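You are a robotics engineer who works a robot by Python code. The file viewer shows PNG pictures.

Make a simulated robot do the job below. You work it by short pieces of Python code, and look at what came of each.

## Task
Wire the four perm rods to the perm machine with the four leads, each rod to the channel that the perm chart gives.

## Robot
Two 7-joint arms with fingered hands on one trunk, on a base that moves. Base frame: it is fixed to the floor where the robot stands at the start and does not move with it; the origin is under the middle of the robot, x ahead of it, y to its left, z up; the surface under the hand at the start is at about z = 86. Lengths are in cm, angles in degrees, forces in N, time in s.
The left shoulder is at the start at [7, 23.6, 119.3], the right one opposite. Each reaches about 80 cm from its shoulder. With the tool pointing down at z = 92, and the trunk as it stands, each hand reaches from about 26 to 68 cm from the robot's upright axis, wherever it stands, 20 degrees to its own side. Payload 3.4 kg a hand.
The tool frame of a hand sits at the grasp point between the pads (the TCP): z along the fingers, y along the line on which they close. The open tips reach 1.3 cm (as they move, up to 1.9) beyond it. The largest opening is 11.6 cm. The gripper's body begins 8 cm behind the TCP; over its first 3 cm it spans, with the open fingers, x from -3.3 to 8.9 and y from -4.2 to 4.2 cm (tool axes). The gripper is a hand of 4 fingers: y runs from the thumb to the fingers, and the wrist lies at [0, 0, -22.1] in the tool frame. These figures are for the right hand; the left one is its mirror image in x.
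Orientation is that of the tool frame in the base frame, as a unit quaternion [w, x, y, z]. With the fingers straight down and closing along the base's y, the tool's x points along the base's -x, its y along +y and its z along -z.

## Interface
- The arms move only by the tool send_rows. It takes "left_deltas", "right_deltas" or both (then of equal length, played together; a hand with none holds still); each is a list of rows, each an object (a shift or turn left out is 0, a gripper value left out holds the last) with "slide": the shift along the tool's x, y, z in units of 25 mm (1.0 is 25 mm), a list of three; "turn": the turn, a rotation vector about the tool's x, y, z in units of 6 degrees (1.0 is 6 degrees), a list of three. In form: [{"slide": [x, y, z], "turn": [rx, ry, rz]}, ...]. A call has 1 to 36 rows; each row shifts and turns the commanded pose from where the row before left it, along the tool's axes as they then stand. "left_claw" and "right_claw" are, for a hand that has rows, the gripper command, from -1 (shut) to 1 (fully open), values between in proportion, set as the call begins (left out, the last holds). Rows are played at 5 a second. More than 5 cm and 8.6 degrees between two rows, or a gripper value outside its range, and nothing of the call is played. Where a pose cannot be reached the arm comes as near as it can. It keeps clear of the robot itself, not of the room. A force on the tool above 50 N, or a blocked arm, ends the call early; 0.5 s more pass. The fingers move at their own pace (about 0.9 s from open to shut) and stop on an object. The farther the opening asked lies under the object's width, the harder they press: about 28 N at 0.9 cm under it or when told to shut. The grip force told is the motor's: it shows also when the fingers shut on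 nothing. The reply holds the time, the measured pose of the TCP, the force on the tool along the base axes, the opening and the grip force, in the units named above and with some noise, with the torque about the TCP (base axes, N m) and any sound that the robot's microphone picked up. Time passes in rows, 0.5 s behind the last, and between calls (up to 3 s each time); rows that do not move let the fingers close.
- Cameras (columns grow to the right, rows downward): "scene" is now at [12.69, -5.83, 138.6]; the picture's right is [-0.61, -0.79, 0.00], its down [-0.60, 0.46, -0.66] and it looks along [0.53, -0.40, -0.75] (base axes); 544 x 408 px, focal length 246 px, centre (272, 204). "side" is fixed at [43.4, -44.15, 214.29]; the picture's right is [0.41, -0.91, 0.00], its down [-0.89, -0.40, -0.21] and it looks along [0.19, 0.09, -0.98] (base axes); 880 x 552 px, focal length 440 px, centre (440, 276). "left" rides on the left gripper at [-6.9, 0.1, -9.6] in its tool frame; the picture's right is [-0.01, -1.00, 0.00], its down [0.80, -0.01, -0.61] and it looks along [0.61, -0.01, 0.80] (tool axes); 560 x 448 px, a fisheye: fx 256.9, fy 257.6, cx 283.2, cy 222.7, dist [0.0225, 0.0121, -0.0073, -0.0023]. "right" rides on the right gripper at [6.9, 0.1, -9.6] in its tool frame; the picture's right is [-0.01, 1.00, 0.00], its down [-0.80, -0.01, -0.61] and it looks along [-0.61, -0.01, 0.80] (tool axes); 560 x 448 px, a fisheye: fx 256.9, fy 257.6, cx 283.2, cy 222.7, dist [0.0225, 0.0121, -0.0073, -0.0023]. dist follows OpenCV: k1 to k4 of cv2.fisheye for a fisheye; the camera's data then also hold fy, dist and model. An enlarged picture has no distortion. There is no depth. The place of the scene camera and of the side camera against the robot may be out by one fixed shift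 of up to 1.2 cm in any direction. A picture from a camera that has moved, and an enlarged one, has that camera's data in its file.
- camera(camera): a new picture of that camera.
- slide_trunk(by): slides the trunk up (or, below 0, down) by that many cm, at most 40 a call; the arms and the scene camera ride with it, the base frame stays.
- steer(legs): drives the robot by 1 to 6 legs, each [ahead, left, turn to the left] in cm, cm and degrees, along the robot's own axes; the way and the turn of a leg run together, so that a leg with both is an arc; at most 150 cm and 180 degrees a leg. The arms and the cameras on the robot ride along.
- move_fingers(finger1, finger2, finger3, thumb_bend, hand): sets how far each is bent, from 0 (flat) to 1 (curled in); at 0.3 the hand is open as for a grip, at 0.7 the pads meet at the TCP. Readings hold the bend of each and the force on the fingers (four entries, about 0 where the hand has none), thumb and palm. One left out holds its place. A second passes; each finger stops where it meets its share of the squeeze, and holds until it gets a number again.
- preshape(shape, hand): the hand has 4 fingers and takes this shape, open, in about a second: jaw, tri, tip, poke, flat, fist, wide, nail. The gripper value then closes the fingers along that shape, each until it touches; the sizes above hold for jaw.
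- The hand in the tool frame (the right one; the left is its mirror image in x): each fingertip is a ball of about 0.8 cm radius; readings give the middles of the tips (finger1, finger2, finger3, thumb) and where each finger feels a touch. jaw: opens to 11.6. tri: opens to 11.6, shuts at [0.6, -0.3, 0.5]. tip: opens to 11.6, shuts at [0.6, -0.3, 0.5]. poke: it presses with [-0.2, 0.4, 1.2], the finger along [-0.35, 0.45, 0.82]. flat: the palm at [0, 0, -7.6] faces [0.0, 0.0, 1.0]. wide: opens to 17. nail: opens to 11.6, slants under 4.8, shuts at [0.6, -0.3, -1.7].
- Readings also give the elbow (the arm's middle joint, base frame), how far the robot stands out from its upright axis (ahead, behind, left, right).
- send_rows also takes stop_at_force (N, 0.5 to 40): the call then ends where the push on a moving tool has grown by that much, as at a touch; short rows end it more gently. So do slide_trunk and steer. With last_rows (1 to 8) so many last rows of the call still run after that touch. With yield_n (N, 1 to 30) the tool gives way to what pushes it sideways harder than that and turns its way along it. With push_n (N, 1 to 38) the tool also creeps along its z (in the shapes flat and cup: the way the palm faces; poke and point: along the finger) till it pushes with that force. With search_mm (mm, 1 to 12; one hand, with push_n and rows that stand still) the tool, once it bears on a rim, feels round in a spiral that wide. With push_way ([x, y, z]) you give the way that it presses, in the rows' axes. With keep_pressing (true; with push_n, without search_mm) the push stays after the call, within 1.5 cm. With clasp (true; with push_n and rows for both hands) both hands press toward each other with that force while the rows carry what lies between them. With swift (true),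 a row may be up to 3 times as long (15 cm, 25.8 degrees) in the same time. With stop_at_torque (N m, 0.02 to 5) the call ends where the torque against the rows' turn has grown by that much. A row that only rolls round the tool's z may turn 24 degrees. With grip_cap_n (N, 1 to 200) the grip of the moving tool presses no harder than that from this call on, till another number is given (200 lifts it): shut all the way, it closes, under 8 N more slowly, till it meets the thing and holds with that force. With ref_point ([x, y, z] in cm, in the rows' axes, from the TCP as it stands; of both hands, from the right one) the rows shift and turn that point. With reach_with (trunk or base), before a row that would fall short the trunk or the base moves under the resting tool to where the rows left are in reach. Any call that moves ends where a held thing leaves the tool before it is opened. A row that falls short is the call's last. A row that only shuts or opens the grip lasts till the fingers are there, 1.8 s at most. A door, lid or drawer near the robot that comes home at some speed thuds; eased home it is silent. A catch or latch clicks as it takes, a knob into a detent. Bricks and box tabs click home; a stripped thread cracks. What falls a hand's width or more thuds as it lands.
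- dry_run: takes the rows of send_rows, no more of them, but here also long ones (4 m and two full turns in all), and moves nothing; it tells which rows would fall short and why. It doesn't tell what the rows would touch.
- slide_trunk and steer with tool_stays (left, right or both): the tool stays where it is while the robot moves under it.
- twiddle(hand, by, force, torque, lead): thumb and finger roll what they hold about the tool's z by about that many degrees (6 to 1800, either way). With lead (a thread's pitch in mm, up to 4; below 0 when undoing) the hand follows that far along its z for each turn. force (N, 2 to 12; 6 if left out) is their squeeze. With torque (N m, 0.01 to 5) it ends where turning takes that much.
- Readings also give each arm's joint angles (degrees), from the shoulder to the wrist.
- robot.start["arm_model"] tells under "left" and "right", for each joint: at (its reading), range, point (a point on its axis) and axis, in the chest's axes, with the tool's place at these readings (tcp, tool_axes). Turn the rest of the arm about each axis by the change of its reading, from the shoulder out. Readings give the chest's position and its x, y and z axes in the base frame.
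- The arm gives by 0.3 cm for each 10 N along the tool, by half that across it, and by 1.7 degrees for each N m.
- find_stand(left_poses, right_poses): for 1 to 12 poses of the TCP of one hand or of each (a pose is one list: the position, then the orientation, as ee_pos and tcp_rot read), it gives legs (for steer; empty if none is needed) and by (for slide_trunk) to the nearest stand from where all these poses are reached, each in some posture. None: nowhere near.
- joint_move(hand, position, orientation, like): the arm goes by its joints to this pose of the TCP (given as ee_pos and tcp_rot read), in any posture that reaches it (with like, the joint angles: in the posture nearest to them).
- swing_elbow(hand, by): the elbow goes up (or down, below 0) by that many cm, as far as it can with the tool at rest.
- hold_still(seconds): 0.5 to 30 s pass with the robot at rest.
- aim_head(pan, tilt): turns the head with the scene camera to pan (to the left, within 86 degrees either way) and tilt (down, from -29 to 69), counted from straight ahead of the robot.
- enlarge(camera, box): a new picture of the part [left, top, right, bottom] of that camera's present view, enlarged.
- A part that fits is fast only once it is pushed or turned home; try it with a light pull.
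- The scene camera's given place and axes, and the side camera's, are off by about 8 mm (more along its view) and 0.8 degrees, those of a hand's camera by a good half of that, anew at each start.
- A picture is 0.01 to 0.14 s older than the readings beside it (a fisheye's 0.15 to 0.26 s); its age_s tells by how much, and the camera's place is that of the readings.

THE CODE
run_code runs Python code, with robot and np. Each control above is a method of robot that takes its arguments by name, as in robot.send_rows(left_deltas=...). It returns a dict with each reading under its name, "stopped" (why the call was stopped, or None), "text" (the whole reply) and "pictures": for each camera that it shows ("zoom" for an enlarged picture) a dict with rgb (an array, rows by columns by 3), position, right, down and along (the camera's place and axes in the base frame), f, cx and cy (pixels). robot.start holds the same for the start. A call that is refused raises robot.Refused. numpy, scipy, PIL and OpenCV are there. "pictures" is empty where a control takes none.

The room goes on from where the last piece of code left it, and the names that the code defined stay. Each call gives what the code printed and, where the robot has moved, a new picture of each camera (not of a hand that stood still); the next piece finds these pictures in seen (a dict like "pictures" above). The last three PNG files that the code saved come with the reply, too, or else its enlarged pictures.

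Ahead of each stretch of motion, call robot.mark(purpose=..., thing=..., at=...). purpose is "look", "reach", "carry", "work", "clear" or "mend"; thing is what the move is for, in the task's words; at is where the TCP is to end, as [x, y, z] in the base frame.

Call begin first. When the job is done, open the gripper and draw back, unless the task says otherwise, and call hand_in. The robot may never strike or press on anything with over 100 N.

Request:
begin()

```text
The code runs in /workdir/runs/start0.
clock: 0.0
left_ee_pos: [41.07, -2.78, 125.05]
left_tcp_rot: [-0.002, 0.0, 1.0, 0.001]
left_wrist_force: [0.2, -0.6, -0.4]
left_wrist_torque: [-0.01, 0.04, -0.01]
left_width: 11.59
left_grip_force: 0.0
left_shape: jaw
left_bend: [0.3, 0.3, 0.3, 0.3]
left_finger forces: [0.0, 0.0, 0.0, 0.0, 0.1, 0.1]
left_fingertips: [[-1.86, 6.66, 0.47], [2.0, 6.58, 0.47], [1.91, -6.61, 0.54], [-1.92, -6.53, 0.41]]
left_joint angles: [119.1, 3.6, -74.5, 68.0, -67.2, 115.2, -16.4]
left_elbow: [30.64, 22.58, 133.03]
right_ee_pos: [32.96, -28.7, 128.47]
right_tcp_rot: [0.0, 0.001, 1.0, 0.001]
right_wrist_force: [-0.5, 0.6, 0.1]
right_wrist_torque: [0.02, -0.01, 0.0]
right_width: 11.59
right_grip_force: 0.0
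right_shape: jaw
right_bend: [0.3, 0.3, 0.3, 0.3]
right_finger forces: [0.0, 0.0, 0.0, 0.0, 0.0, 0.0]
right_fingertips: [[1.86, 6.62, 0.5], [-1.92, 6.56, 0.53], [-1.92, -6.53, 0.49], [1.92, -6.53, 0.47]]
right_joint angles: [11.6, 145.4, 18.3, 101.9, -28.3, 101.0, 112.2]
right_elbow: [4.97, -38.39, 142.41]
trunk travel left (down, up): [-70.0, 24.0]
robot x, y, heading: [-0.08, -0.16, 0.0]
stands out: [50.6, 26.3, 29.6, 45.9]
chest position: [0.23, -0.12, 119.27]
chest axes: [[1.0, 0.0, -0.002], [0.0, 1.0, 0.0011], [0.002, -0.0011, 1.0]]
head pan, tilt: [-37.5, 48.4]
at 0 s; pictures: scene, right, left, side
```

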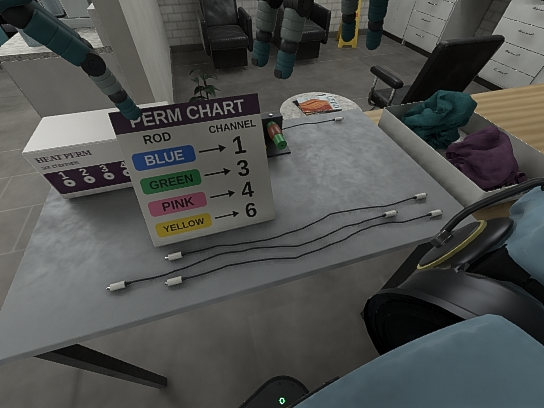

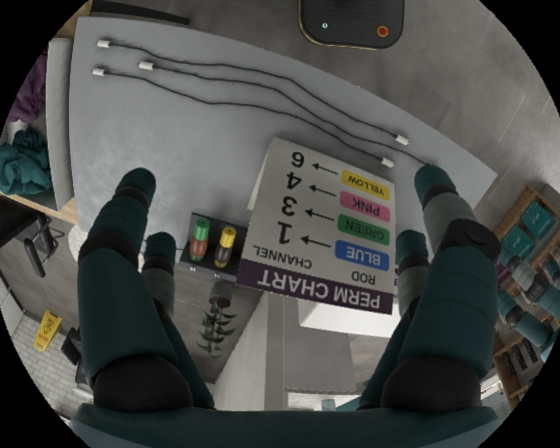

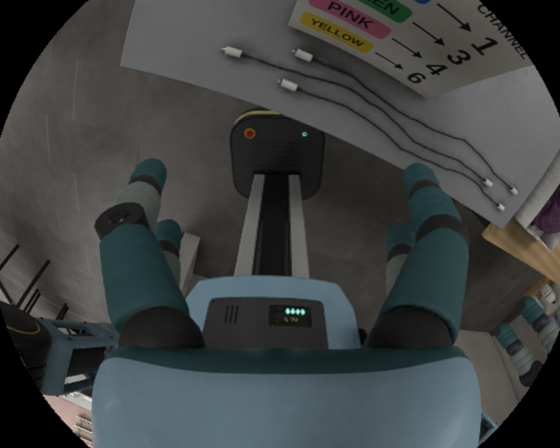

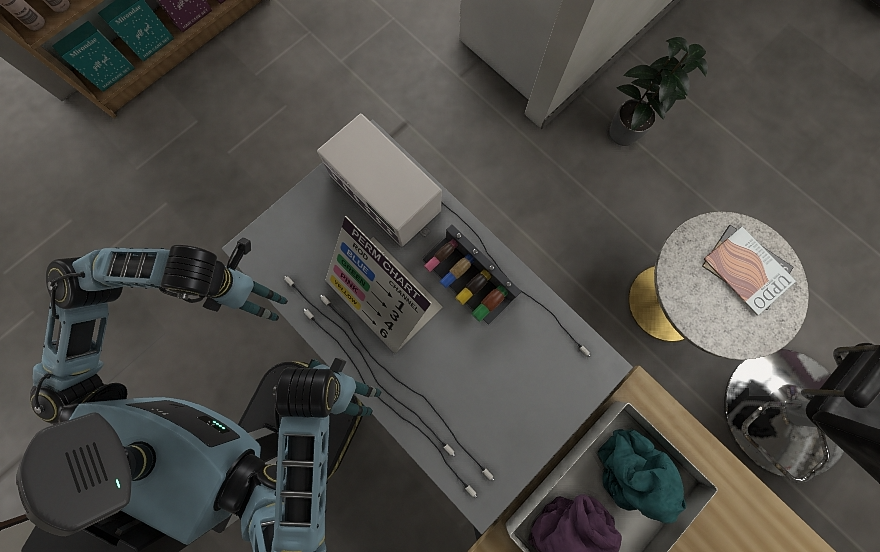

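```python
import os, json
from PIL import Image
print(os.getcwd())
print(robot.start.keys())
for k,v in robot.start['pictures'].items():
    print(k, {kk:(vv if kk!='rgb' else vv.shape) for kk,vv in v.items()})
z1=robot.enlarge(camera='side', box=[300,100,540,350])
z2=robot.enlarge(camera='side', box=[410,200,610,370])
z3=robot.enlarge(camera='scene', box=[10,90,190,210])
print(z1['text'])
print(robot.start['arm_model'])
```

```text
/workdir/runs/start0
dict_keys(['stopped', 'text', 'clock', 'left_ee_pos', 'left_tcp_rot', 'left_wrist_force', 'left_wrist_torque', 'left_width', 'left_grip_force', 'left_shape', 'left_bend', 'left_finger forces', 'left_fingertips', 'left_joint angles', 'left_elbow', 'right_ee_pos', 'right_tcp_rot', 'right_wrist_force', 'right_wrist_torque', 'right_width', 'right_grip_force', 'right_shape', 'right_bend', 'right_finger forces', 'right_fingertips', 'right_joint angles', 'right_elbow', 'trunk travel left (down, up)', 'robot x, y, heading', 'stands out', 'chest position', 'chest axes', 'head pan, tilt', 'pictures', 'arm_model'])
scene {'position': array([ 12.69,  -5.83, 138.6 ]), 'right': array([-6.082e-01, -7.938e-01,  4.000e-04]), 'down': array([-0.5951,  0.4556, -0.6621]), 'along': array([ 0.5254, -0.4029, -0.7495]), 'f': 246.1, 'cx': 272.0, 'cy': 204.0, 'age_s': 0.077, 'rgb': (408, 544, 3)}
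right {'position': array([ 26.04, -28.64, 138.12]), 'right': array([0.0095, 1.    , 0.0024]), 'down': array([ 0.7948, -0.009 ,  0.6067]), 'along': array([ 0.6067, -0.0039, -0.7949]), 'f': 256.9, 'cx': 283.2, 'cy': 222.7, 'fy': 257.6, 'dist': array([ 0.0225,  0.0121, -0.0073, -0.0023]), 'model': 'fisheye', 'age_s': 0.221, 'rgb': (448, 560, 3)}
left {'position': array([ 47.95,  -2.69, 134.62]), 'right': array([ 0.0088, -1.    , -0.0014]), 'down': array([-0.7945, -0.0078,  0.6072]), 'along': array([-0.6072, -0.0042, -0.7945]), 'f': 256.9, 'cx': 283.2, 'cy': 222.7, 'fy': 257.6, 'dist': array([ 0.0225,  0.0121, -0.0073, -0.0023]), 'model': 'fisheye', 'age_s': 0.227, 'rgb': (448, 560, 3)}
side {'position': array([ 43.4 , -44.15, 214.29]), 'right': array([ 0.4123, -0.911 ,  0.    ]), 'down': array([-0.8906, -0.4031, -0.2106]), 'along': array([ 0.1919,  0.0868, -0.9776]), 'f': 440.3, 'cx': 440.0, 'cy': 276.0, 'age_s': 0.096, 'rgb': (552, 880, 3)}
2.21 times; it has an f, cx and cy of its own
{'left': {'at': [119.07, 3.57, -74.5, 67.96, -67.25, 115.16, -16.44], 'range': [[-66.0, 170.0], [-23.0, 147.0], [-147.0, 147.0], [2.0, 144.0], [-164.0, 164.0], [-115.0, 115.0], [-172.0, 172.0]], 'point': [[6.76, 17.05, 0.0], [6.76, 23.74, 0.0], [13.91, 24.26, 3.99], [30.36, 22.7, 14.06], [35.24, 15.48, 19.22], [40.49, -2.43, 28.04], [40.51, -2.43, 22.54]], 'axis': [[0.0, -1.0, 0.0011], [-0.4877, 0.001, 0.873], [-0.8713, -0.0628, -0.4867], [0.4845, -0.2677, -0.8328], [-0.2547, 0.8676, -0.4271], [0.9591, 0.2829, 0.0026], [-0.0031, 0.0013, 1.0]], 'slides': [False, False, False, False, False, False, False], 'tcp': [40.56, -2.46, 5.89], 'tool_axes': [[-1.0, 0.0002, -0.0031], [0.0002, 1.0, -0.0013], [0.0031, -0.0013, -1.0]]}, 'right': {'at': [11.63, 145.38, 18.33, 101.94, -28.28, 100.98, 112.19],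 'range': [[-66.0, 170.0], [-23.0, 147.0], [-147.0, 147.0], [2.0, 144.0], [-164.0, 164.0], [-115.0, 115.0], [-172.0, 172.0]], 'point': [[6.76, -16.79, 0.04], [6.76, -23.48, 0.05], [5.38, -28.13, 6.66], [4.74, -38.25, 23.16], [13.62, -36.08, 27.51], [32.36, -28.43, 31.5], [32.38, -28.43, 26.0]], 'axis': [[0.0, -1.0, 0.0011], [-0.9791, -0.0002, -0.2035], [-0.1675, -0.5673, 0.8063], [-0.4178, 0.7816, 0.4632], [0.9083, 0.371, 0.1931], [-0.3778, 0.9259, -0.002], [0.0033, -0.0008, -1.0]], 'slides': [False, False, False, False, False, False, False], 'tcp': [32.44, -28.44, 9.36], 'tool_axes': [[-1.0, -0.0002, -0.0033], [-0.0002, 1.0, -0.0008], [0.0033, -0.0008, -1.0]]}}
at 0 s; pictures: 002_zoom.png, 003_zoom.png, 004_zoom.png
```

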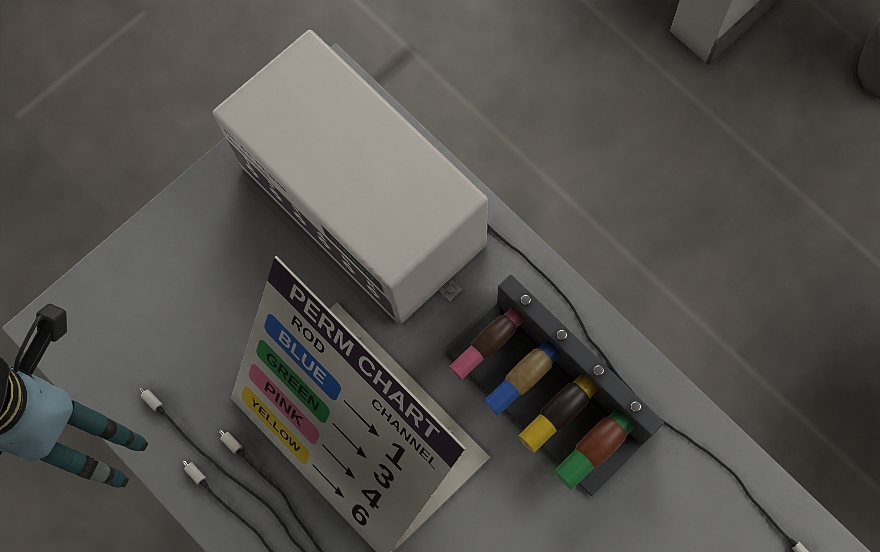

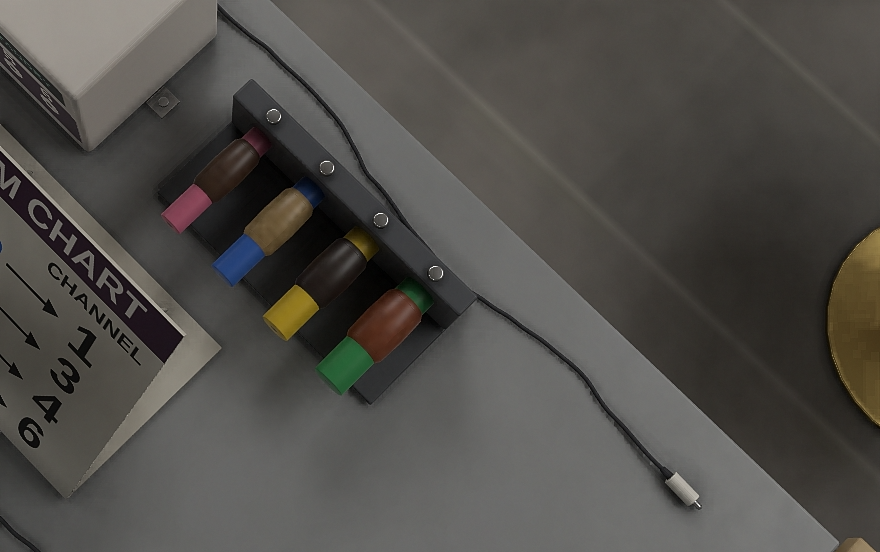

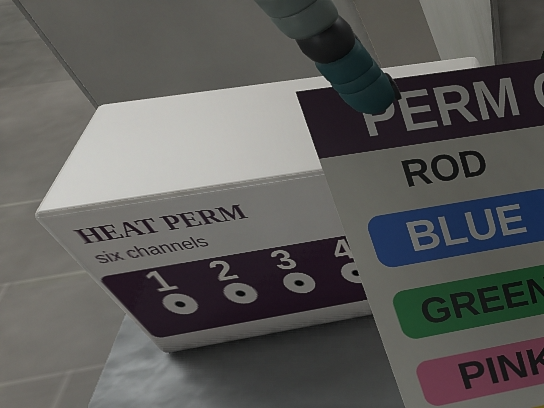

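```python
import cv2
from scipy.spatial.transform import Rotation as Rot
np.set_printoptions(precision=2, suppress=True, linewidth=160)
S0=robot.start['pictures']
def ray(p,u,v):
    if p.get('model')=='fisheye':
        K=np.array([[p['f'],0,p['cx']],[0,p['fy'],p['cy']],[0,0,1]])
        xy=cv2.fisheye.undistortPoints(np.array([[[u,v]]],float),K,np.array(p['dist'],float).reshape(4,1))[0,0]
    else:
        xy=np.array([(u-p['cx'])/p['f'],(v-p['cy'])/p.get('fy',p['f'])])
    d=np.array(p['right'])*xy[0]+np.array(p['down'])*xy[1]+np.array(p['along'])
    return np.array(p['position'],float), d/np.linalg.norm(d)
def onz(p,u,v,z):
    o,d=ray(p,u,v); return o+d*(z-o[2])/d[2]
def proj(p,X):
    X=np.array(X,float)-np.array(p['position'])
    c=np.array([X@p['right'],X@p['down'],X@p['along']])
    if p.get('model')=='fisheye':
        r=np.hypot(c[0],c[1]); th=np.arctan2(r,c[2]); k=p['dist']
        td=th*(1+k[0]*th**2+k[1]*th**4+k[2]*th**6+k[3]*th**8)
        return np.array([p['cx']+p['f']*td*c[0]/r,p['cy']+p['fy']*td*c[1]/r])
    return np.array([p['cx']+p['f']*c[0]/c[2],p['cy']+p.get('fy',p['f'])*c[1]/c[2]])
def tri(*obs):
    A=np.zeros((3,3));b=np.zeros(3);R=[]
    for p,u,v in obs:
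        o,d=ray(p,u,v);M=np.eye(3)-np.outer(d,d);A+=M;b+=M@o;R.append((o,d))
    X=np.linalg.solve(A,b)
    return X,[round(float(np.linalg.norm(np.cross(X-o,d))),2) for o,d in R]
def zoom(cam,box):
    return robot.enlarge(camera=cam,box=[int(b) for b in box])['pictures']['zoom']
za=zoom('side',[270,260,360,330])
zb=zoom('side',[425,435,515,505])
zc=zoom('side',[300,100,470,260])
for z in (za,zb,zc): print({k:v for k,v in z.items() if k!='rgb'}, z['rgb'].shape)
```

```text
{'position': array([ 43.4 , -44.15, 214.29]), 'right': array([ 0.41, -0.91,  0.  ]), 'down': array([-0.89, -0.4 , -0.21]), 'along': array([ 0.19,  0.09, -0.98]), 'f': 3471.7, 'cx': 1425.7, 'cy': 126.2, 'age_s': 0.096} (552, 880, 3)
{'position': array([ 43.4 , -44.15, 214.29]), 'right': array([ 0.41, -0.91,  0.  ]), 'down': array([-0.89, -0.4 , -0.21]), 'along': array([ 0.19,  0.09, -0.98]), 'f': 3471.7, 'cx': 203.4, 'cy': -1253.8, 'age_s': 0.096} (552, 880, 3)
{'position': array([ 43.4 , -44.15, 214.29]), 'right': array([ 0.41, -0.91,  0.  ]), 'down': array([-0.89, -0.4 , -0.21]), 'along': array([ 0.19,  0.09, -0.98]), 'f': 1518.9, 'cx': 629.8, 'cy': 607.2, 'age_s': 0.096} (552, 880, 3)
at 0 s; pictures: 005_zoom.png, 006_zoom.png, 007_zoom.png
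```

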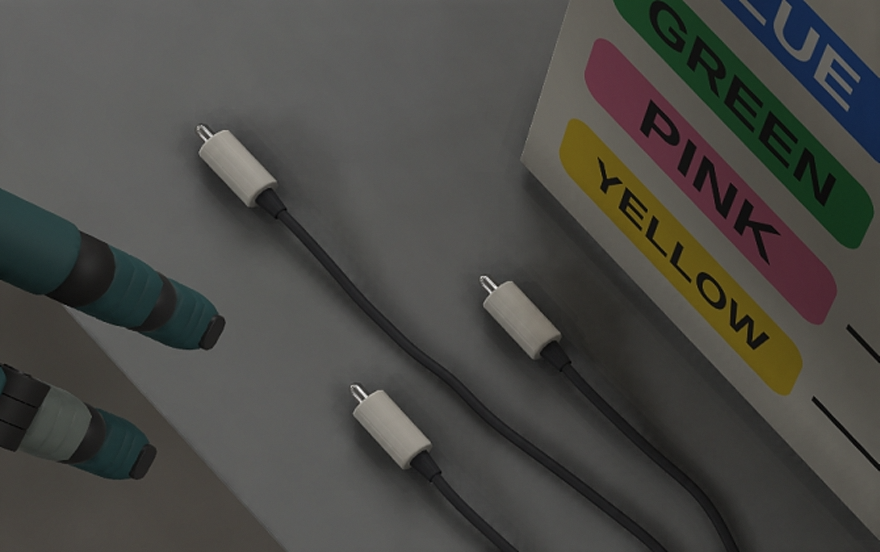

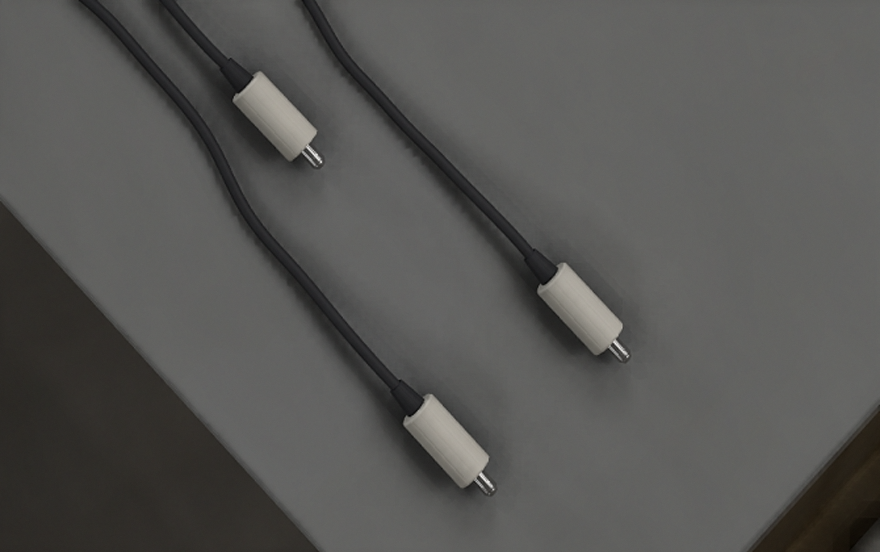

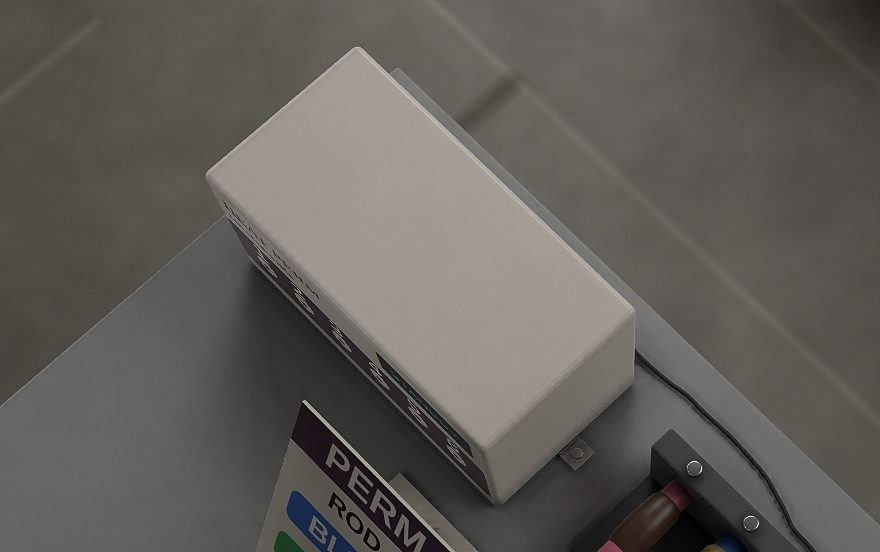

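```python
sc,sd,lc,rc=S0['scene'],S0['side'],S0['left'],S0['right']
pts={'A1':[(sc,116,286.5),(sd,289.5,281.5),(lc,232.5,51.5)],
'B1':[(sc,174,281.5),(sd,309,314.5),(lc,288.5,86),(rc,403,140)],
'C1':[(sc,174.5,256.5),(sd,325.5,300.5),(lc,303.5,55.5),(rc,388,162)],
'A2':[(sc,390.5,214),(sd,449,450),(lc,488,183),(rc,146,66)],
'B2':[(sc,435.5,213),(sd,471,490.5),(lc,501,207),(rc,104,44)],
'C2':[(sc,420,197),(sd,488,474),(lc,514,191),(rc,99,72)],
'D2':[(sc,338,119),(sd,584.5,351)],
'chartTL':[(sc,108.5,113),(sd,345,215.5),(rc,392,313)],
'chartTR':[(sc,256,91),(sd,436,302),(rc,236,286)],
'chartBL':[(sc,153,247),(sd,321,277),(rc,394,182),(lc,289,25)],
'chartBR':[(sc,274,219),(sd,396,352),(rc,274,138),(lc,427,97)],
'machTFL':[(sc,23,153),(sd,317.5,152)],
'machTBL':[(sc,43,117),(sd,361,114)],
}
for k,v in pts.items(): print(k,*tri(*v))
for k in ['A1','B1','C1','A2','B2','C2']:
    print(k,[onz(p,u,v,86.7) for p,u,v in pts[k]])
for n,(u,v) in {'tFL':(222,249),'tFR':(482,533),'tBR':(632,365),'tBL':(372,121)}.items(): print(n,onz(sd,u,v,86))
```

```text
A1 [48.43  6.14 89.6 ] [0.76, 0.26, 0.51]
B1 [42.26 -3.39 89.13] [0.57, 0.22, 0.19, 0.31]
C1 [47.7  -5.81 89.08] [0.64, 0.25, 0.2, 0.44]
A2 [ 25.61 -54.8   88.45] [0.6, 0.25, 0.79, 0.21]
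B2 [ 18.73 -64.19  88.48] [0.65, 0.23, 0.77, 0.08]
C2 [ 24.29 -66.64  88.4 ] [0.59, 0.27, 0.76, 0.09]
D2 [ 65.31 -78.29  90.01] [0.49, 0.49]
chartTL [ 67.21  -8.13 113.88] [0.73, 0.16, 0.69]
chartTR [ 57.32 -36.36 114.02] [0.86, 0.59, 0.67]
chartBL [52.87 -2.78 89.39] [0.54, 1.11, 1.03, 0.75]
chartBR [ 43.   -30.35  88.1 ] [0.6, 0.33, 0.26, 0.49]
machTFL [ 82.71  10.67 104.45] [0.49, 0.49]
machTBL [ 97.86   5.07 104.59] [0.59, 0.59]
A1 [array([50.69,  7.68, 86.7 ]), array([48.59,  7.02, 86.7 ]), array([48.43,  6.16, 86.7 ])]
B1 [array([44.12, -2.76, 86.7 ]), array([42.29, -2.83, 86.7 ]), array([41.91, -3.62, 86.7 ]), array([42.74, -2.29, 86.7 ])]
C1 [array([49.94, -5.32, 86.7 ]), array([47.93, -5.3 , 86.7 ]), array([47.54, -6.13, 86.7 ]), array([48.27, -4.94, 86.7 ])]
A2 [array([ 26.62, -57.09,  86.7 ]), array([ 25.16, -55.11,  86.7 ]), array([ 24.7 , -55.65,  86.7 ]), array([ 25.64, -55.97,  86.7 ])]
B2 [array([ 19.37, -67.14,  86.7 ]), array([ 18.25, -64.67,  86.7 ]), array([ 17.6 , -65.37,  86.7 ]), array([ 18.55, -65.47,  86.7 ])]
C2 [array([ 25.24, -69.3 ,  86.7 ]), array([ 23.93, -67.21,  86.7 ]), array([ 23.19, -67.92,  86.7 ]), array([ 24.3 , -68.01,  86.7 ])]
tFL [49.04 30.66 86.  ]
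tFR [  9.76 -71.59  86.  ]
tBR [ 67.5  -93.44  86.  ]
tBL [106.13   8.3   86.  ]
at 0 s; pictures: none, as the robot has not moved
```

```python
z1=zoom('right',[170,190,290,290])
z2=zoom('scene',[240,100,360,170])
z3=zoom('side',[310,200,460,360])
```

```text
at 0 s; pictures: 008_zoom.png, 009_zoom.png, 010_zoom.png
```

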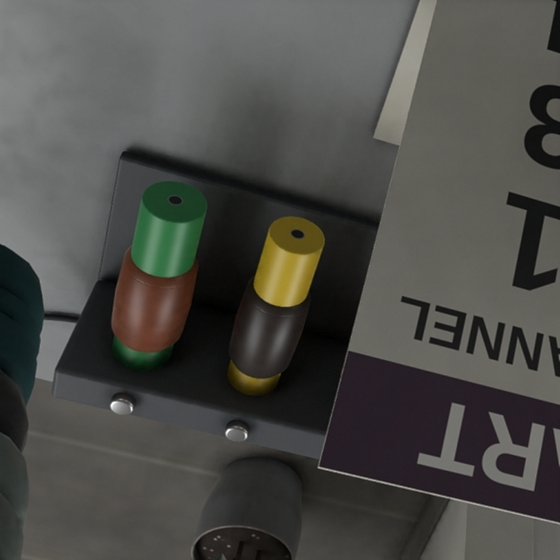

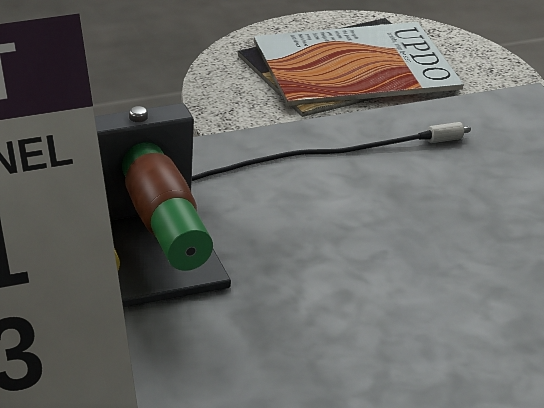

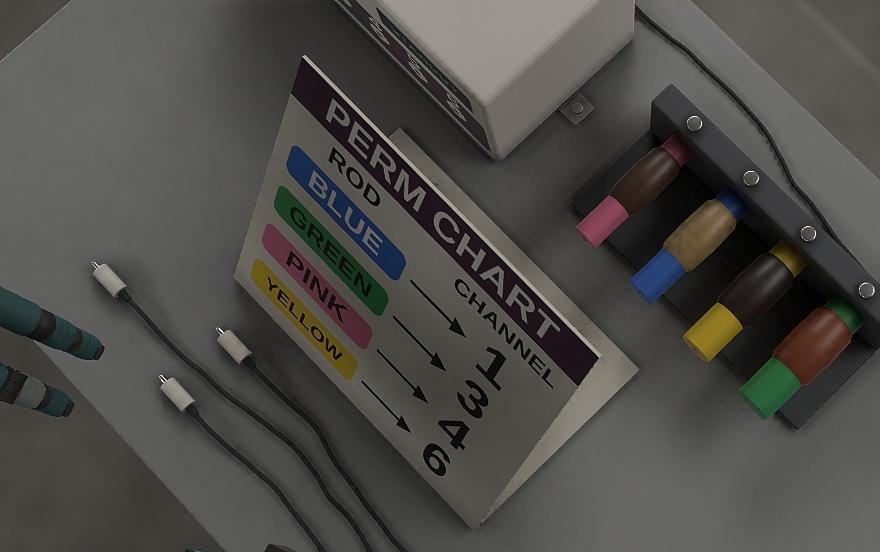

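```python
from scipy import ndimage as ndi
def blob(cam,P,u,v,half=22,thr=None,show=None):
    z=zoom(cam,[u-half,v-half,u+half,v+half])
    g=z['rgb'].astype(float).min(2)
    g=ndi.gaussian_filter(g,2)
    # expected place
    o,d=ray(P,u,v); c=proj(z,o+d*60)
    H,W=g.shape
    r=int(min(H,W)*0.08)
    loc=g[int(c[1])-r:int(c[1])+r,int(c[0])-r:int(c[0])+r]
    t=(np.percentile(loc,80)+np.median(g))/2
    m=ndi.binary_opening(g>t,iterations=6)
    lab,n=ndi.label(m)
    cs=ndi.center_of_mass(m,lab,range(1,n+1))
    i=np.argmin([np.hypot(y-c[1],x-c[0]) for y,x in cs])
    y,x=cs[i]
    o,d=ray(z,x,y)
    im=z['rgb'].copy(); cv2.circle(im,(int(x),int(y)),5,(255,0,0),-1)
    cn,_=cv2.findContours((lab==i+1).astype(np.uint8),cv2.RETR_EXTERNAL,cv2.CHAIN_APPROX_NONE); cv2.drawContours(im,cn,-1,(0,255,0),1)
    return proj(P,o+d*60), cv2.resize(im,(200,200))
names={id(sc):'scene',id(sd):'side',id(lc):'left',id(rc):'right'}
obs={};tiles=[]
for k in ['A1','B1','C1','A2','B2','C2','D2']:
    obs[k]=[];row=[]
    for p,u,v in pts[k]:
        uv,im=blob(names[id(p)],p,u,v)
        obs[k].append((names[id(p)],uv)); row.append(im)
    while len(row)<4: row.append(np.zeros((200,200,3),np.uint8))
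    tiles.append(np.vstack(row))
    print(k,obs[k])
Image.fromarray(np.hstack(tiles)).save('t.png')
```

```text
A1 [('scene', array([116.39, 284.35])), ('side', array([289.15, 280.59])), ('left', array([233.06,  50.91]))]
B1 [('scene', array([173.98, 280.17])), ('side', array([308.72, 313.96])), ('left', array([289.38,  84.77])), ('right', array([402.32, 140.74]))]
C1 [('scene', array([174.43, 256.04])), ('side', array([325.05, 300.09])), ('left', array([303.95,  55.21])), ('right', array([388.1 , 163.05]))]
A2 [('scene', array([390.63, 212.03])), ('side', array([449.63, 449.29])), ('left', array([489.39, 183.07])), ('right', array([145.18,  66.6 ]))]
B2 [('scene', array([435.79, 211.43])), ('side', array([471.45, 490.61])), ('left', array([501.78, 207.34])), ('right', array([102.34,  44.4 ]))]
C2 [('scene', array([420.93, 194.5 ])), ('side', array([488.52, 473.82])), ('left', array([514.95, 191.03])), ('right', array([97.34, 72.78]))]
D2 [('scene', array([330.62, 127.35])), ('side', array([585.53, 350.06]))]
at 0 s; pictures: t.png
```

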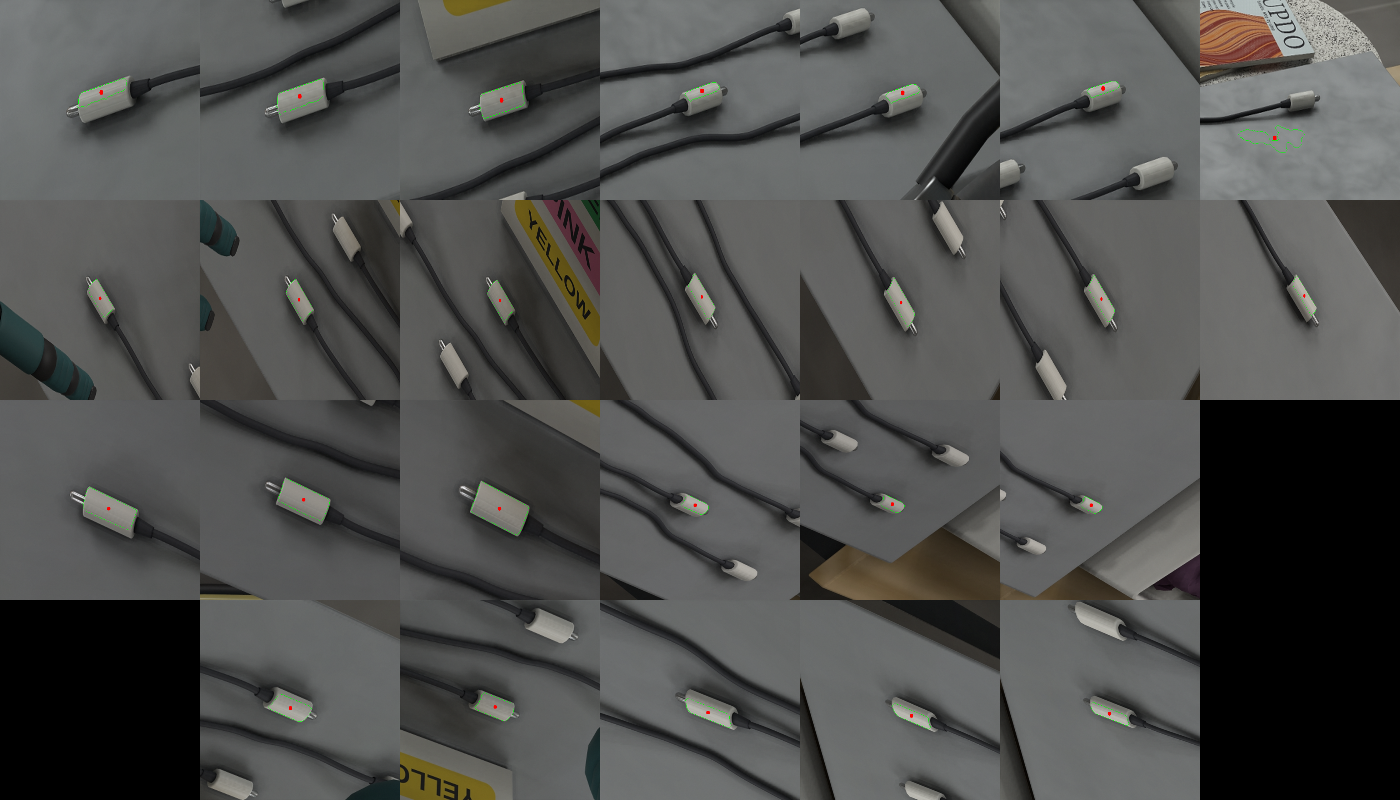

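```python
def tiles(items,half=14,size=300,cols=5,name='t.png'):
    # items: (label,cam,P,u,v); crop centred on the guess, with grid in source pixels
    out=[]
    for lab,cam,P,u,v in items:
        H,W=P['rgb'].shape[:2]
        l=int(np.clip(u-half-4,0,W-2*half-8));t=int(np.clip(v-half-4,0,H-2*half-8))
        z=zoom(cam,[l,t,l+2*half+8,t+2*half+8])
        gu,gv=np.meshgrid(u+(np.arange(size)-size/2)*2*half/size, v+(np.arange(size)-size/2)*2*half/size)
        if P.get('model')=='fisheye':
            K=np.array([[P['f'],0,P['cx']],[0,P['fy'],P['cy']],[0,0,1]])
            xy=cv2.fisheye.undistortPoints(np.stack([gu,gv],-1).reshape(1,-1,2).astype(float),K,np.array(P['dist'],float).reshape(4,1))[0]
        else: xy=np.stack([(gu-P['cx'])/P['f'],(gv-P['cy'])/P['f']],-1).reshape(-1,2)
        d=xy[:,:1]*P['right']+xy[:,1:]*P['down']+P['along']
        a=d@z['along']
        mu=(z['cx']+z['f']*(d@z['right'])/a).reshape(size,size).astype(np.float32)
        mv=(z['cy']+z['f']*(d@z['down'])/a).reshape(size,size).astype(np.float32)
        im=cv2.remap(z['rgb'],mu,mv,cv2.INTER_LINEAR)
        im=np.clip(255*(im/255.)**0.7,0,255).astype(np.uint8).copy()
        c=size//2
        for dx,dy in ((1,0),(-1,0),(0,1),(0,-1)): cv2.line(im,(c+6*dx,c+6*dy),(c+20*dx,c+20*dy),(255,0,0),1)
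        cv2.putText(im,lab+' '+cam,(4,16),0,0.5,(255,255,0),1)
        cv2.rectangle(im,(0,0),(size-1,size-1),(0,0,0),1)
        out.append(im)
    while len(out)%cols: out.append(np.zeros_like(out[0]))
    Image.fromarray(np.vstack([np.hstack(out[i:i+cols]) for i in range(0,len(out),cols)])).save(name)
PP={'scene':sc,'side':sd,'left':lc,'right':rc}
F={'cTL':{'scene':(108.5,113),'side':(345,215.5),'right':(392,313)},
'cTR':{'scene':(257.5,91),'side':(436,302),'right':(236,288)},
'cBL':{'scene':(155,248),'side':(324,280),'right':(394,182),'left':(289,25)},
'cBR':{'scene':(274,219),'side':(396,352),'right':(274,138),'left':(427,97)},
'tFL':{'side':(222,249),'right':(498,175),'left':(121,66)},
'tFR':{'side':(482,533),'right':(76,14),'left':(501,229)}}
items=[(k,c,PP[c],*uv) for k,v in F.items() for c,uv in v.items()]
tiles(items,half=10,size=200,cols=5)
```

```text
at 0 s; pictures: t.png
```

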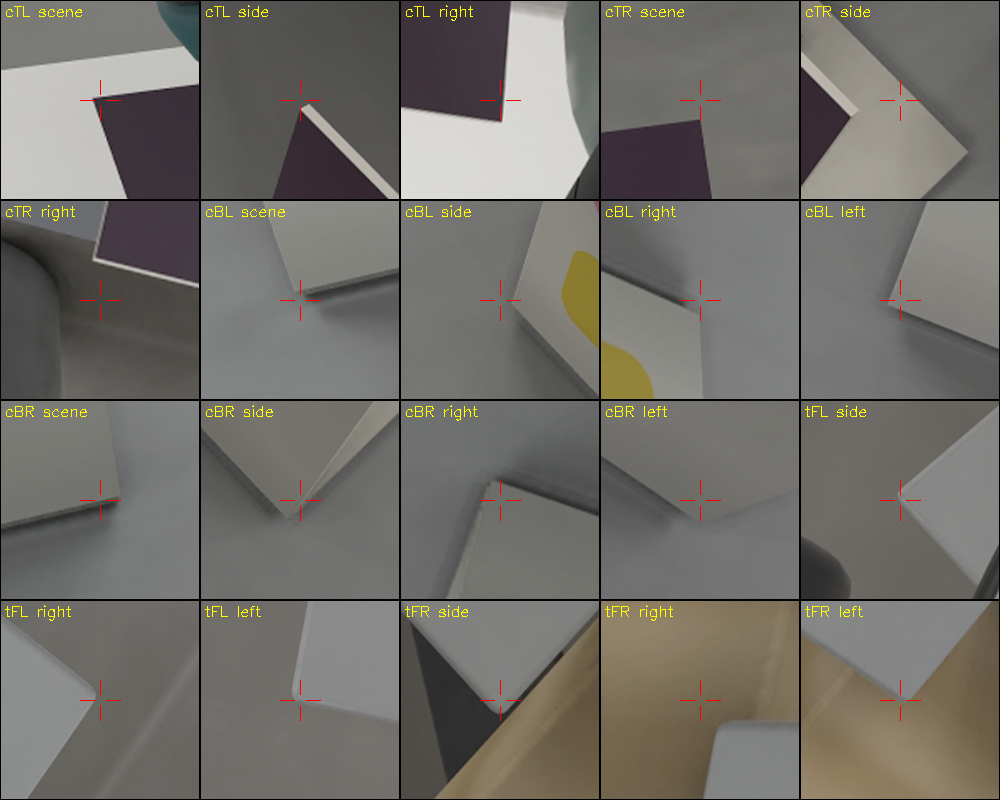

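```python
def fix(F,D,s=0.1,c=100):
    for k,v in D.items():
        for cam,(x,y) in v.items():
            u,w=F[k][cam]; F[k][cam]=(u+(x-c)*s,w+(y-c)*s)
fix(F,{'cTL':{'scene':(93,99),'side':(101,108),'right':(101,121)},'cTR':{'scene':(100,120),'side':(51,117),'right':(95,58)},
'cBL':{'scene':(96,93),'side':(111,102),'right':(99,114),'left':(87,104)},'cBR':{'scene':(119,96),'side':(88,118),'right':(93,81),'left':(100,123)},
'tFL':{'side':(95,95),'right':(97,95),'left':(90,98)},'tFR':{'side':(101,117),'right':(119,121),'left':(107,100)}})
G={}
for k,v in obs.items():
    G[k]={c:tuple(uv) for c,uv in v}
G['D2']['scene']=(338.3,119)
G['scrG']={'scene':(267,120),'side':(509,283.5),'right':(196,276.5)}
G['holG']={'scene':(280,143),'side':(476.5,317.5),'right':(203.5,222.5)}
G['holY']={'side':(459.5,301.5),'right':(230,230)}
G['mTFL']={'scene':(22,153),'side':(317,151.5)}
G['mTBL']={'scene':(43,121),'side':(361,113)}
G['rFR']={'scene':(290.5,152.5),'side':(489,324),'right':(193,212)}
items=[(k,c,PP[c],*uv) for k,v in G.items() for c,uv in v.items()]
tiles(items,half=10,size=200,cols=7)
```

```text
at 0 s; pictures: t.png
```

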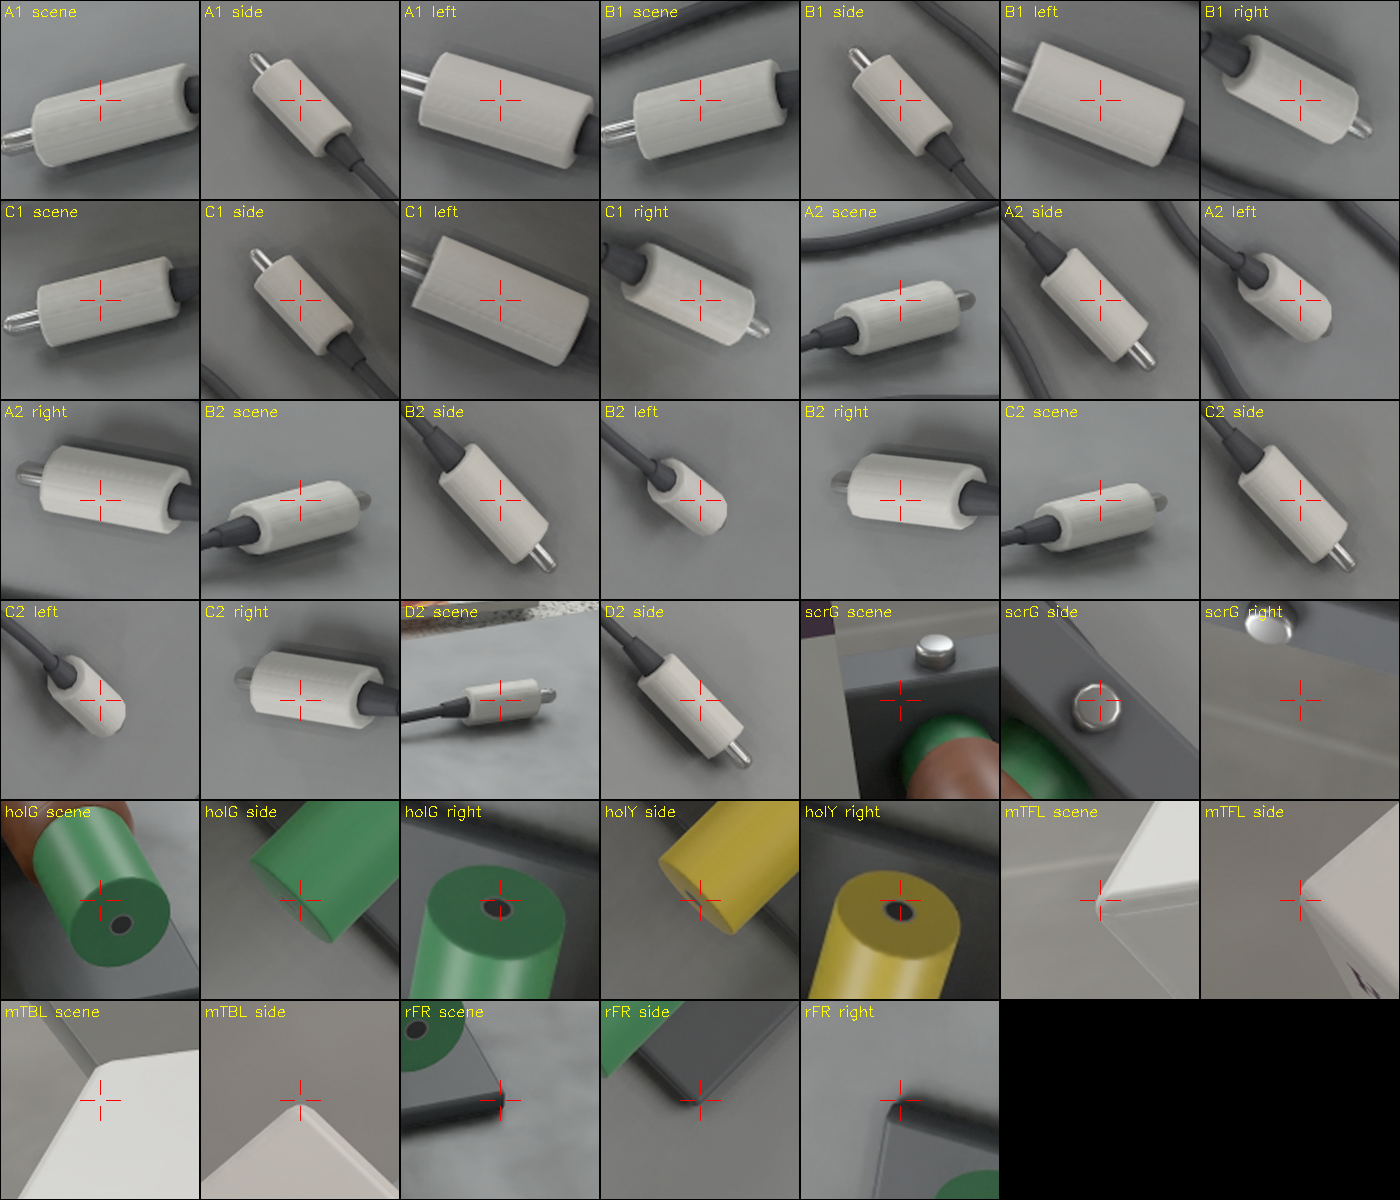

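```python
fix(G,{'A1':{'scene':(114,115),'side':(103,108),'left':(106,110)},'B1':{'scene':(111,109),'side':(103,105),'left':(99,105),'right':(90,89)},
'C1':{'scene':(109,102),'side':(104,105),'left':(100,102),'right':(89,94)},'A2':{'scene':(97,118),'side':(95,105),'left':(86,97),'right':(117,90)},
'B2':{'scene':(95,117),'side':(95,104),'left':(88,96),'right':(117,92)},'C2':{'scene':(94,117),'side':(94,104),'left':(87,96),'right':(117,90)},
'D2':{'scene':(104,102),'side':(91,106)},'scrG':{'scene':(136,45),'side':(97,107),'right':(69,27)},'holG':{'scene':(121,124),'side':(91,102),'right':(97,108)},
'holY':{'side':(95,98),'right':(99,111)},'mTFL':{'scene':(97,99),'side':(100,93)},'mTBL':{'scene':(103,63),'side':(101,101)},'rFR':{'scene':(104,93),'side':(96,100),'right':(92,116)}})
F.update(G)
from scipy.optimize import least_squares
def pert(P,w,t):
    Rm=Rot.from_rotvec(w).as_matrix(); Q={k:v for k,v in P.items()}
    for k in ('right','down','along'): Q[k]=Rm@np.array(P[k])
    Q['position']=np.array(P['position'])+t
    return Q
cams=['scene','side','left','right']; keys=list(F)
X0=np.array([tri(*[(PP[c],*uv) for c,uv in F[k].items()])[0] for k in keys])
def res(x):
    C={c:pert(PP[c],x[6*i:6*i+3],x[6*i+3:6*i+6]) for i,c in enumerate(cams)}
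    X=x[25:].reshape(-1,3); zt=x[24]; r=[]
    for i,c in enumerate(cams):
        s=(0.6,0.8) if i<2 else (0.3,0.3)
        r+=list(x[6*i:6*i+3]/np.radians(s[0]))+list(x[6*i+3:6*i+6]/s[1])
    for k,P in zip(keys,X):
        for c,uv in F[k].items(): r+=list((proj(C[c],P)-uv)/0.3)
        if k in('A1','B1','C1','A2','B2','C2','D2'): r.append((P[2]-zt-0.85)/0.1)
        if k in('tFL','tFR'): r.append((P[2]-zt)/0.2)
    return np.array(r)
sol=least_squares(res,np.r_[np.zeros(24),88,X0.ravel()],loss='soft_l1')
x=sol.x; print('cost',sol.cost,'zt',x[24])
for i,c in enumerate(cams): print(c,np.degrees(x[6*i:6*i+3]),x[6*i+3:6*i+6])
CAL={c:(x[6*i:6*i+3].copy(),x[6*i+3:6*i+6].copy()) for i,c in enumerate(cams)}
C0={c:pert(PP[c],*CAL[c]) for c in cams}
W=dict(zip(keys,x[25:].reshape(-1,3)))
ZT=x[24]
O=W['tFL'].copy(); O[2]=ZT
eU=W['tFR']-W['tFL']; eU[2]=0; print(np.linalg.norm(eU)); eU/=np.linalg.norm(eU); eV=np.array([-eU[1],eU[0],0]); eZ=np.array([0,0,1.])
print(O,eU,eV,np.degrees(np.arctan2(eV[1],eV[0])))
TB=np.array([eU,eV,eZ])
def T(X): return TB@(np.array(X)-O)
def B(u,v,z): return O+TB.T@np.array([u,v,z],float)
for k in keys: print(k,W[k],T(W[k]))
print('robot',T([0,0,0]))
J=sol.jac; cov=np.linalg.inv(J.T@J); print('sd zt',np.sqrt(cov[24,24]))
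```

```text
cost 9.355892418182504 zt 86.64625715267081
scene [ 0.25  0.49 -0.21] [-0.25 -0.53 -0.97]
side [-0.15 -0.12  0.  ] [-0.37 -0.03 -0.08]
left [ 0.27 -0.12  0.33] [0.07 0.06 1.06]
right [-0.17  0.27 -0.23] [ 0.01  0.   -0.25]
109.37538377286154
[48.99 30.   86.65] [-0.36 -0.93  0.  ] [ 0.93 -0.36  0.  ] -21.17647413111346
cTL [ 67.06  -8.45 113.13] [29.33 30.74 26.48]
cTR [ 56.26 -36.31 113.15] [59.21 30.73 26.51]
cBL [53.09 -3.03 87.29] [29.32 15.75  0.64]
cBR [ 42.32 -30.86  87.3 ] [59.16 15.77  0.65]
tFL [48.99 30.   86.63] [ 0.    0.   -0.01]
tFR [  9.48 -71.99  86.65] [109.38  -0.     0.  ]
A1 [48.47  6.33 87.51] [22.26  8.07  0.86]
B1 [42.19 -3.51 87.48] [33.71  5.77  0.84]
C1 [47.75 -5.94 87.49] [33.97 11.82  0.84]
A2 [ 25.26 -55.4   87.5 ] [88.2   8.72  0.85]
B2 [ 18.22 -64.92  87.5 ] [99.63  5.59  0.86]
C2 [ 23.91 -67.41  87.5 ] [99.89 11.8   0.85]
D2 [ 65.35 -79.68  87.5 ] [96.37 54.87  0.85]
scrG [ 72.24 -52.06  95.76] [68.13 51.32  9.11]
holG [ 60.53 -47.55  92.2 ] [68.15 38.77  5.55]
holY [ 62.83 -41.5   92.24] [61.68 38.73  5.59]
mTFL [ 83.32  10.91 102.74] [ 5.41 38.91 16.1 ]
mTBL [ 98.81   5.08 102.53] [ 5.24 55.46 15.88]
rFR [ 61.04 -51.84  87.48] [71.96 40.8   0.84]
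robot [ 45.67 -34.84 -86.65]
sd zt 0.6747614286478077
at 0 s; pictures: none, as the robot has not moved
```

```python
def projN(p,X):
    X=X-np.array(p['position']); c=np.stack([X@p['right'],X@p['down'],X@p['along']],-1)
    if p.get('model')=='fisheye':
        r=np.hypot(c[...,0],c[...,1])+1e-9; th=np.arctan2(r,c[...,2]); k=p['dist']
        td=th*(1+k[0]*th**2+k[1]*th**4+k[2]*th**6+k[3]*th**8)
        return np.stack([p['cx']+p['f']*td*c[...,0]/r,p['cy']+p['fy']*td*c[...,1]/r],-1)
    return np.stack([p['cx']+p['f']*c[...,0]/c[...,2],p['cy']+p.get('fy',p['f'])*c[...,1]/c[...,2]],-1)
def ortho(p,u0,u1,v0,v1,z=0.4,s=9,grid=10,name=None):
    gu,gv=np.meshgrid(u0+np.arange(int((u1-u0)*s))/s, v1-np.arange(int((v1-v0)*s))/s)
    X=O+gu[...,None]*eU+gv[...,None]*eV+z*eZ
    m=projN(p,X).astype(np.float32)
    im=cv2.remap(p['rgb'],m[...,0],m[...,1],cv2.INTER_CUBIC)
    im=np.clip(255*(im/255.)**0.75,0,255).astype(np.uint8).copy()
    ov=im.copy()
    for u in np.arange(np.ceil(u0/grid)*grid,u1,grid):
        cv2.line(ov,(int(round((u-u0)*s)),0),(int(round((u-u0)*s)),im.shape[0]),(255,255,0),1)
    for v in np.arange(np.ceil(v0/grid)*grid,v1,grid):
        cv2.line(ov,(0,int(round((v1-v)*s))),(im.shape[1],int(round((v1-v)*s))),(255,255,0),1)
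    im=cv2.addWeighted(im,0.75,ov,0.25,0)
    for u in np.arange(np.ceil(u0/grid)*grid,u1,grid): cv2.putText(im,'%g'%u,(int((u-u0)*s)+2,12),0,0.4,(255,255,0),1)
    for v in np.arange(np.ceil(v0/grid)*grid,v1,grid): cv2.putText(im,'%g'%v,(2,int((v1-v)*s)-2),0,0.4,(255,255,0),1)
    if name: Image.fromarray(im).save(name)
    return im
def czoom(cam,box):
    return pert(zoom(cam,box),*CAL[cam])
def onV(p,u,v,V):
    o,d=ray(p,u,v); t=(V-(o-O)@eV)/(d@eV); return T(o+t*d)
def onZ(p,u,v,z): return T(onz(p,u,v,ZT+z))
zz=czoom('side',[200,100,660,550])
ortho(zz,-10,125,-15,70,name='map.png')
zs=czoom('scene',[10,90,190,210])
for n,(u,v) in {1:(179,304),2:(239.5,293),3:(298.5,282.5),4:(355,273)}.items(): print(n,onV(zs,u,v,38.9))
print('mach BFL',onV(zs,166,353,38.9))
z3=czoom('side',[310,200,460,360])
for n,(u,v) in {'pink':(584,237),'blue':(640,293),'yel':(695,350),'green':(751,408)}.items(): print(n,onZ(z3,u,v,5.55))
for n,(u,v) in {'baseBL':(399,128),'baseBR':(639,370),'machFR':(497,161),'machBR':(635,42),'rackFL':(571,205)}.items(): print(n,onZ(z3,u,v,0.4))
for n,(u,v) in {'a':(694,123),'b':(750,178),'c':(808,233),'d':(866,290),'rackTL':(670,84)}.items(): print(n,onZ(z3,u,v,9))
print(onZ(C0['side'],632,365,0))
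zq=zoom('left',[190,80,370,300])
```

```text
1 [ 9.21 38.9   5.49]
2 [14.03 38.9   5.52]
3 [18.85 38.9   5.52]
4 [23.56 38.9   5.47]
mach BFL [ 5.27 38.9   0.34]
pink [48.61 38.81  5.55]
blue [55.2  38.81  5.55]
yel [61.68 38.69  5.55]
green [68.18 38.58  5.55]
baseBL [29.34 34.82  0.4 ]
baseBR [59.17 34.85  0.4 ]
machFR [37.49 38.88  0.4 ]
machBR [38.09 55.1   0.4 ]
rackFL [44.83 40.73  0.4 ]
a [48.68 51.36  9.  ]
b [55.13 51.31  9.  ]
c [61.59 51.38  9.  ]
d [68.07 51.33  9.  ]
rackTL [44.94 52.31  9.  ]
[108.63  61.73   0.  ]
at 0 s; pictures: map.png
```

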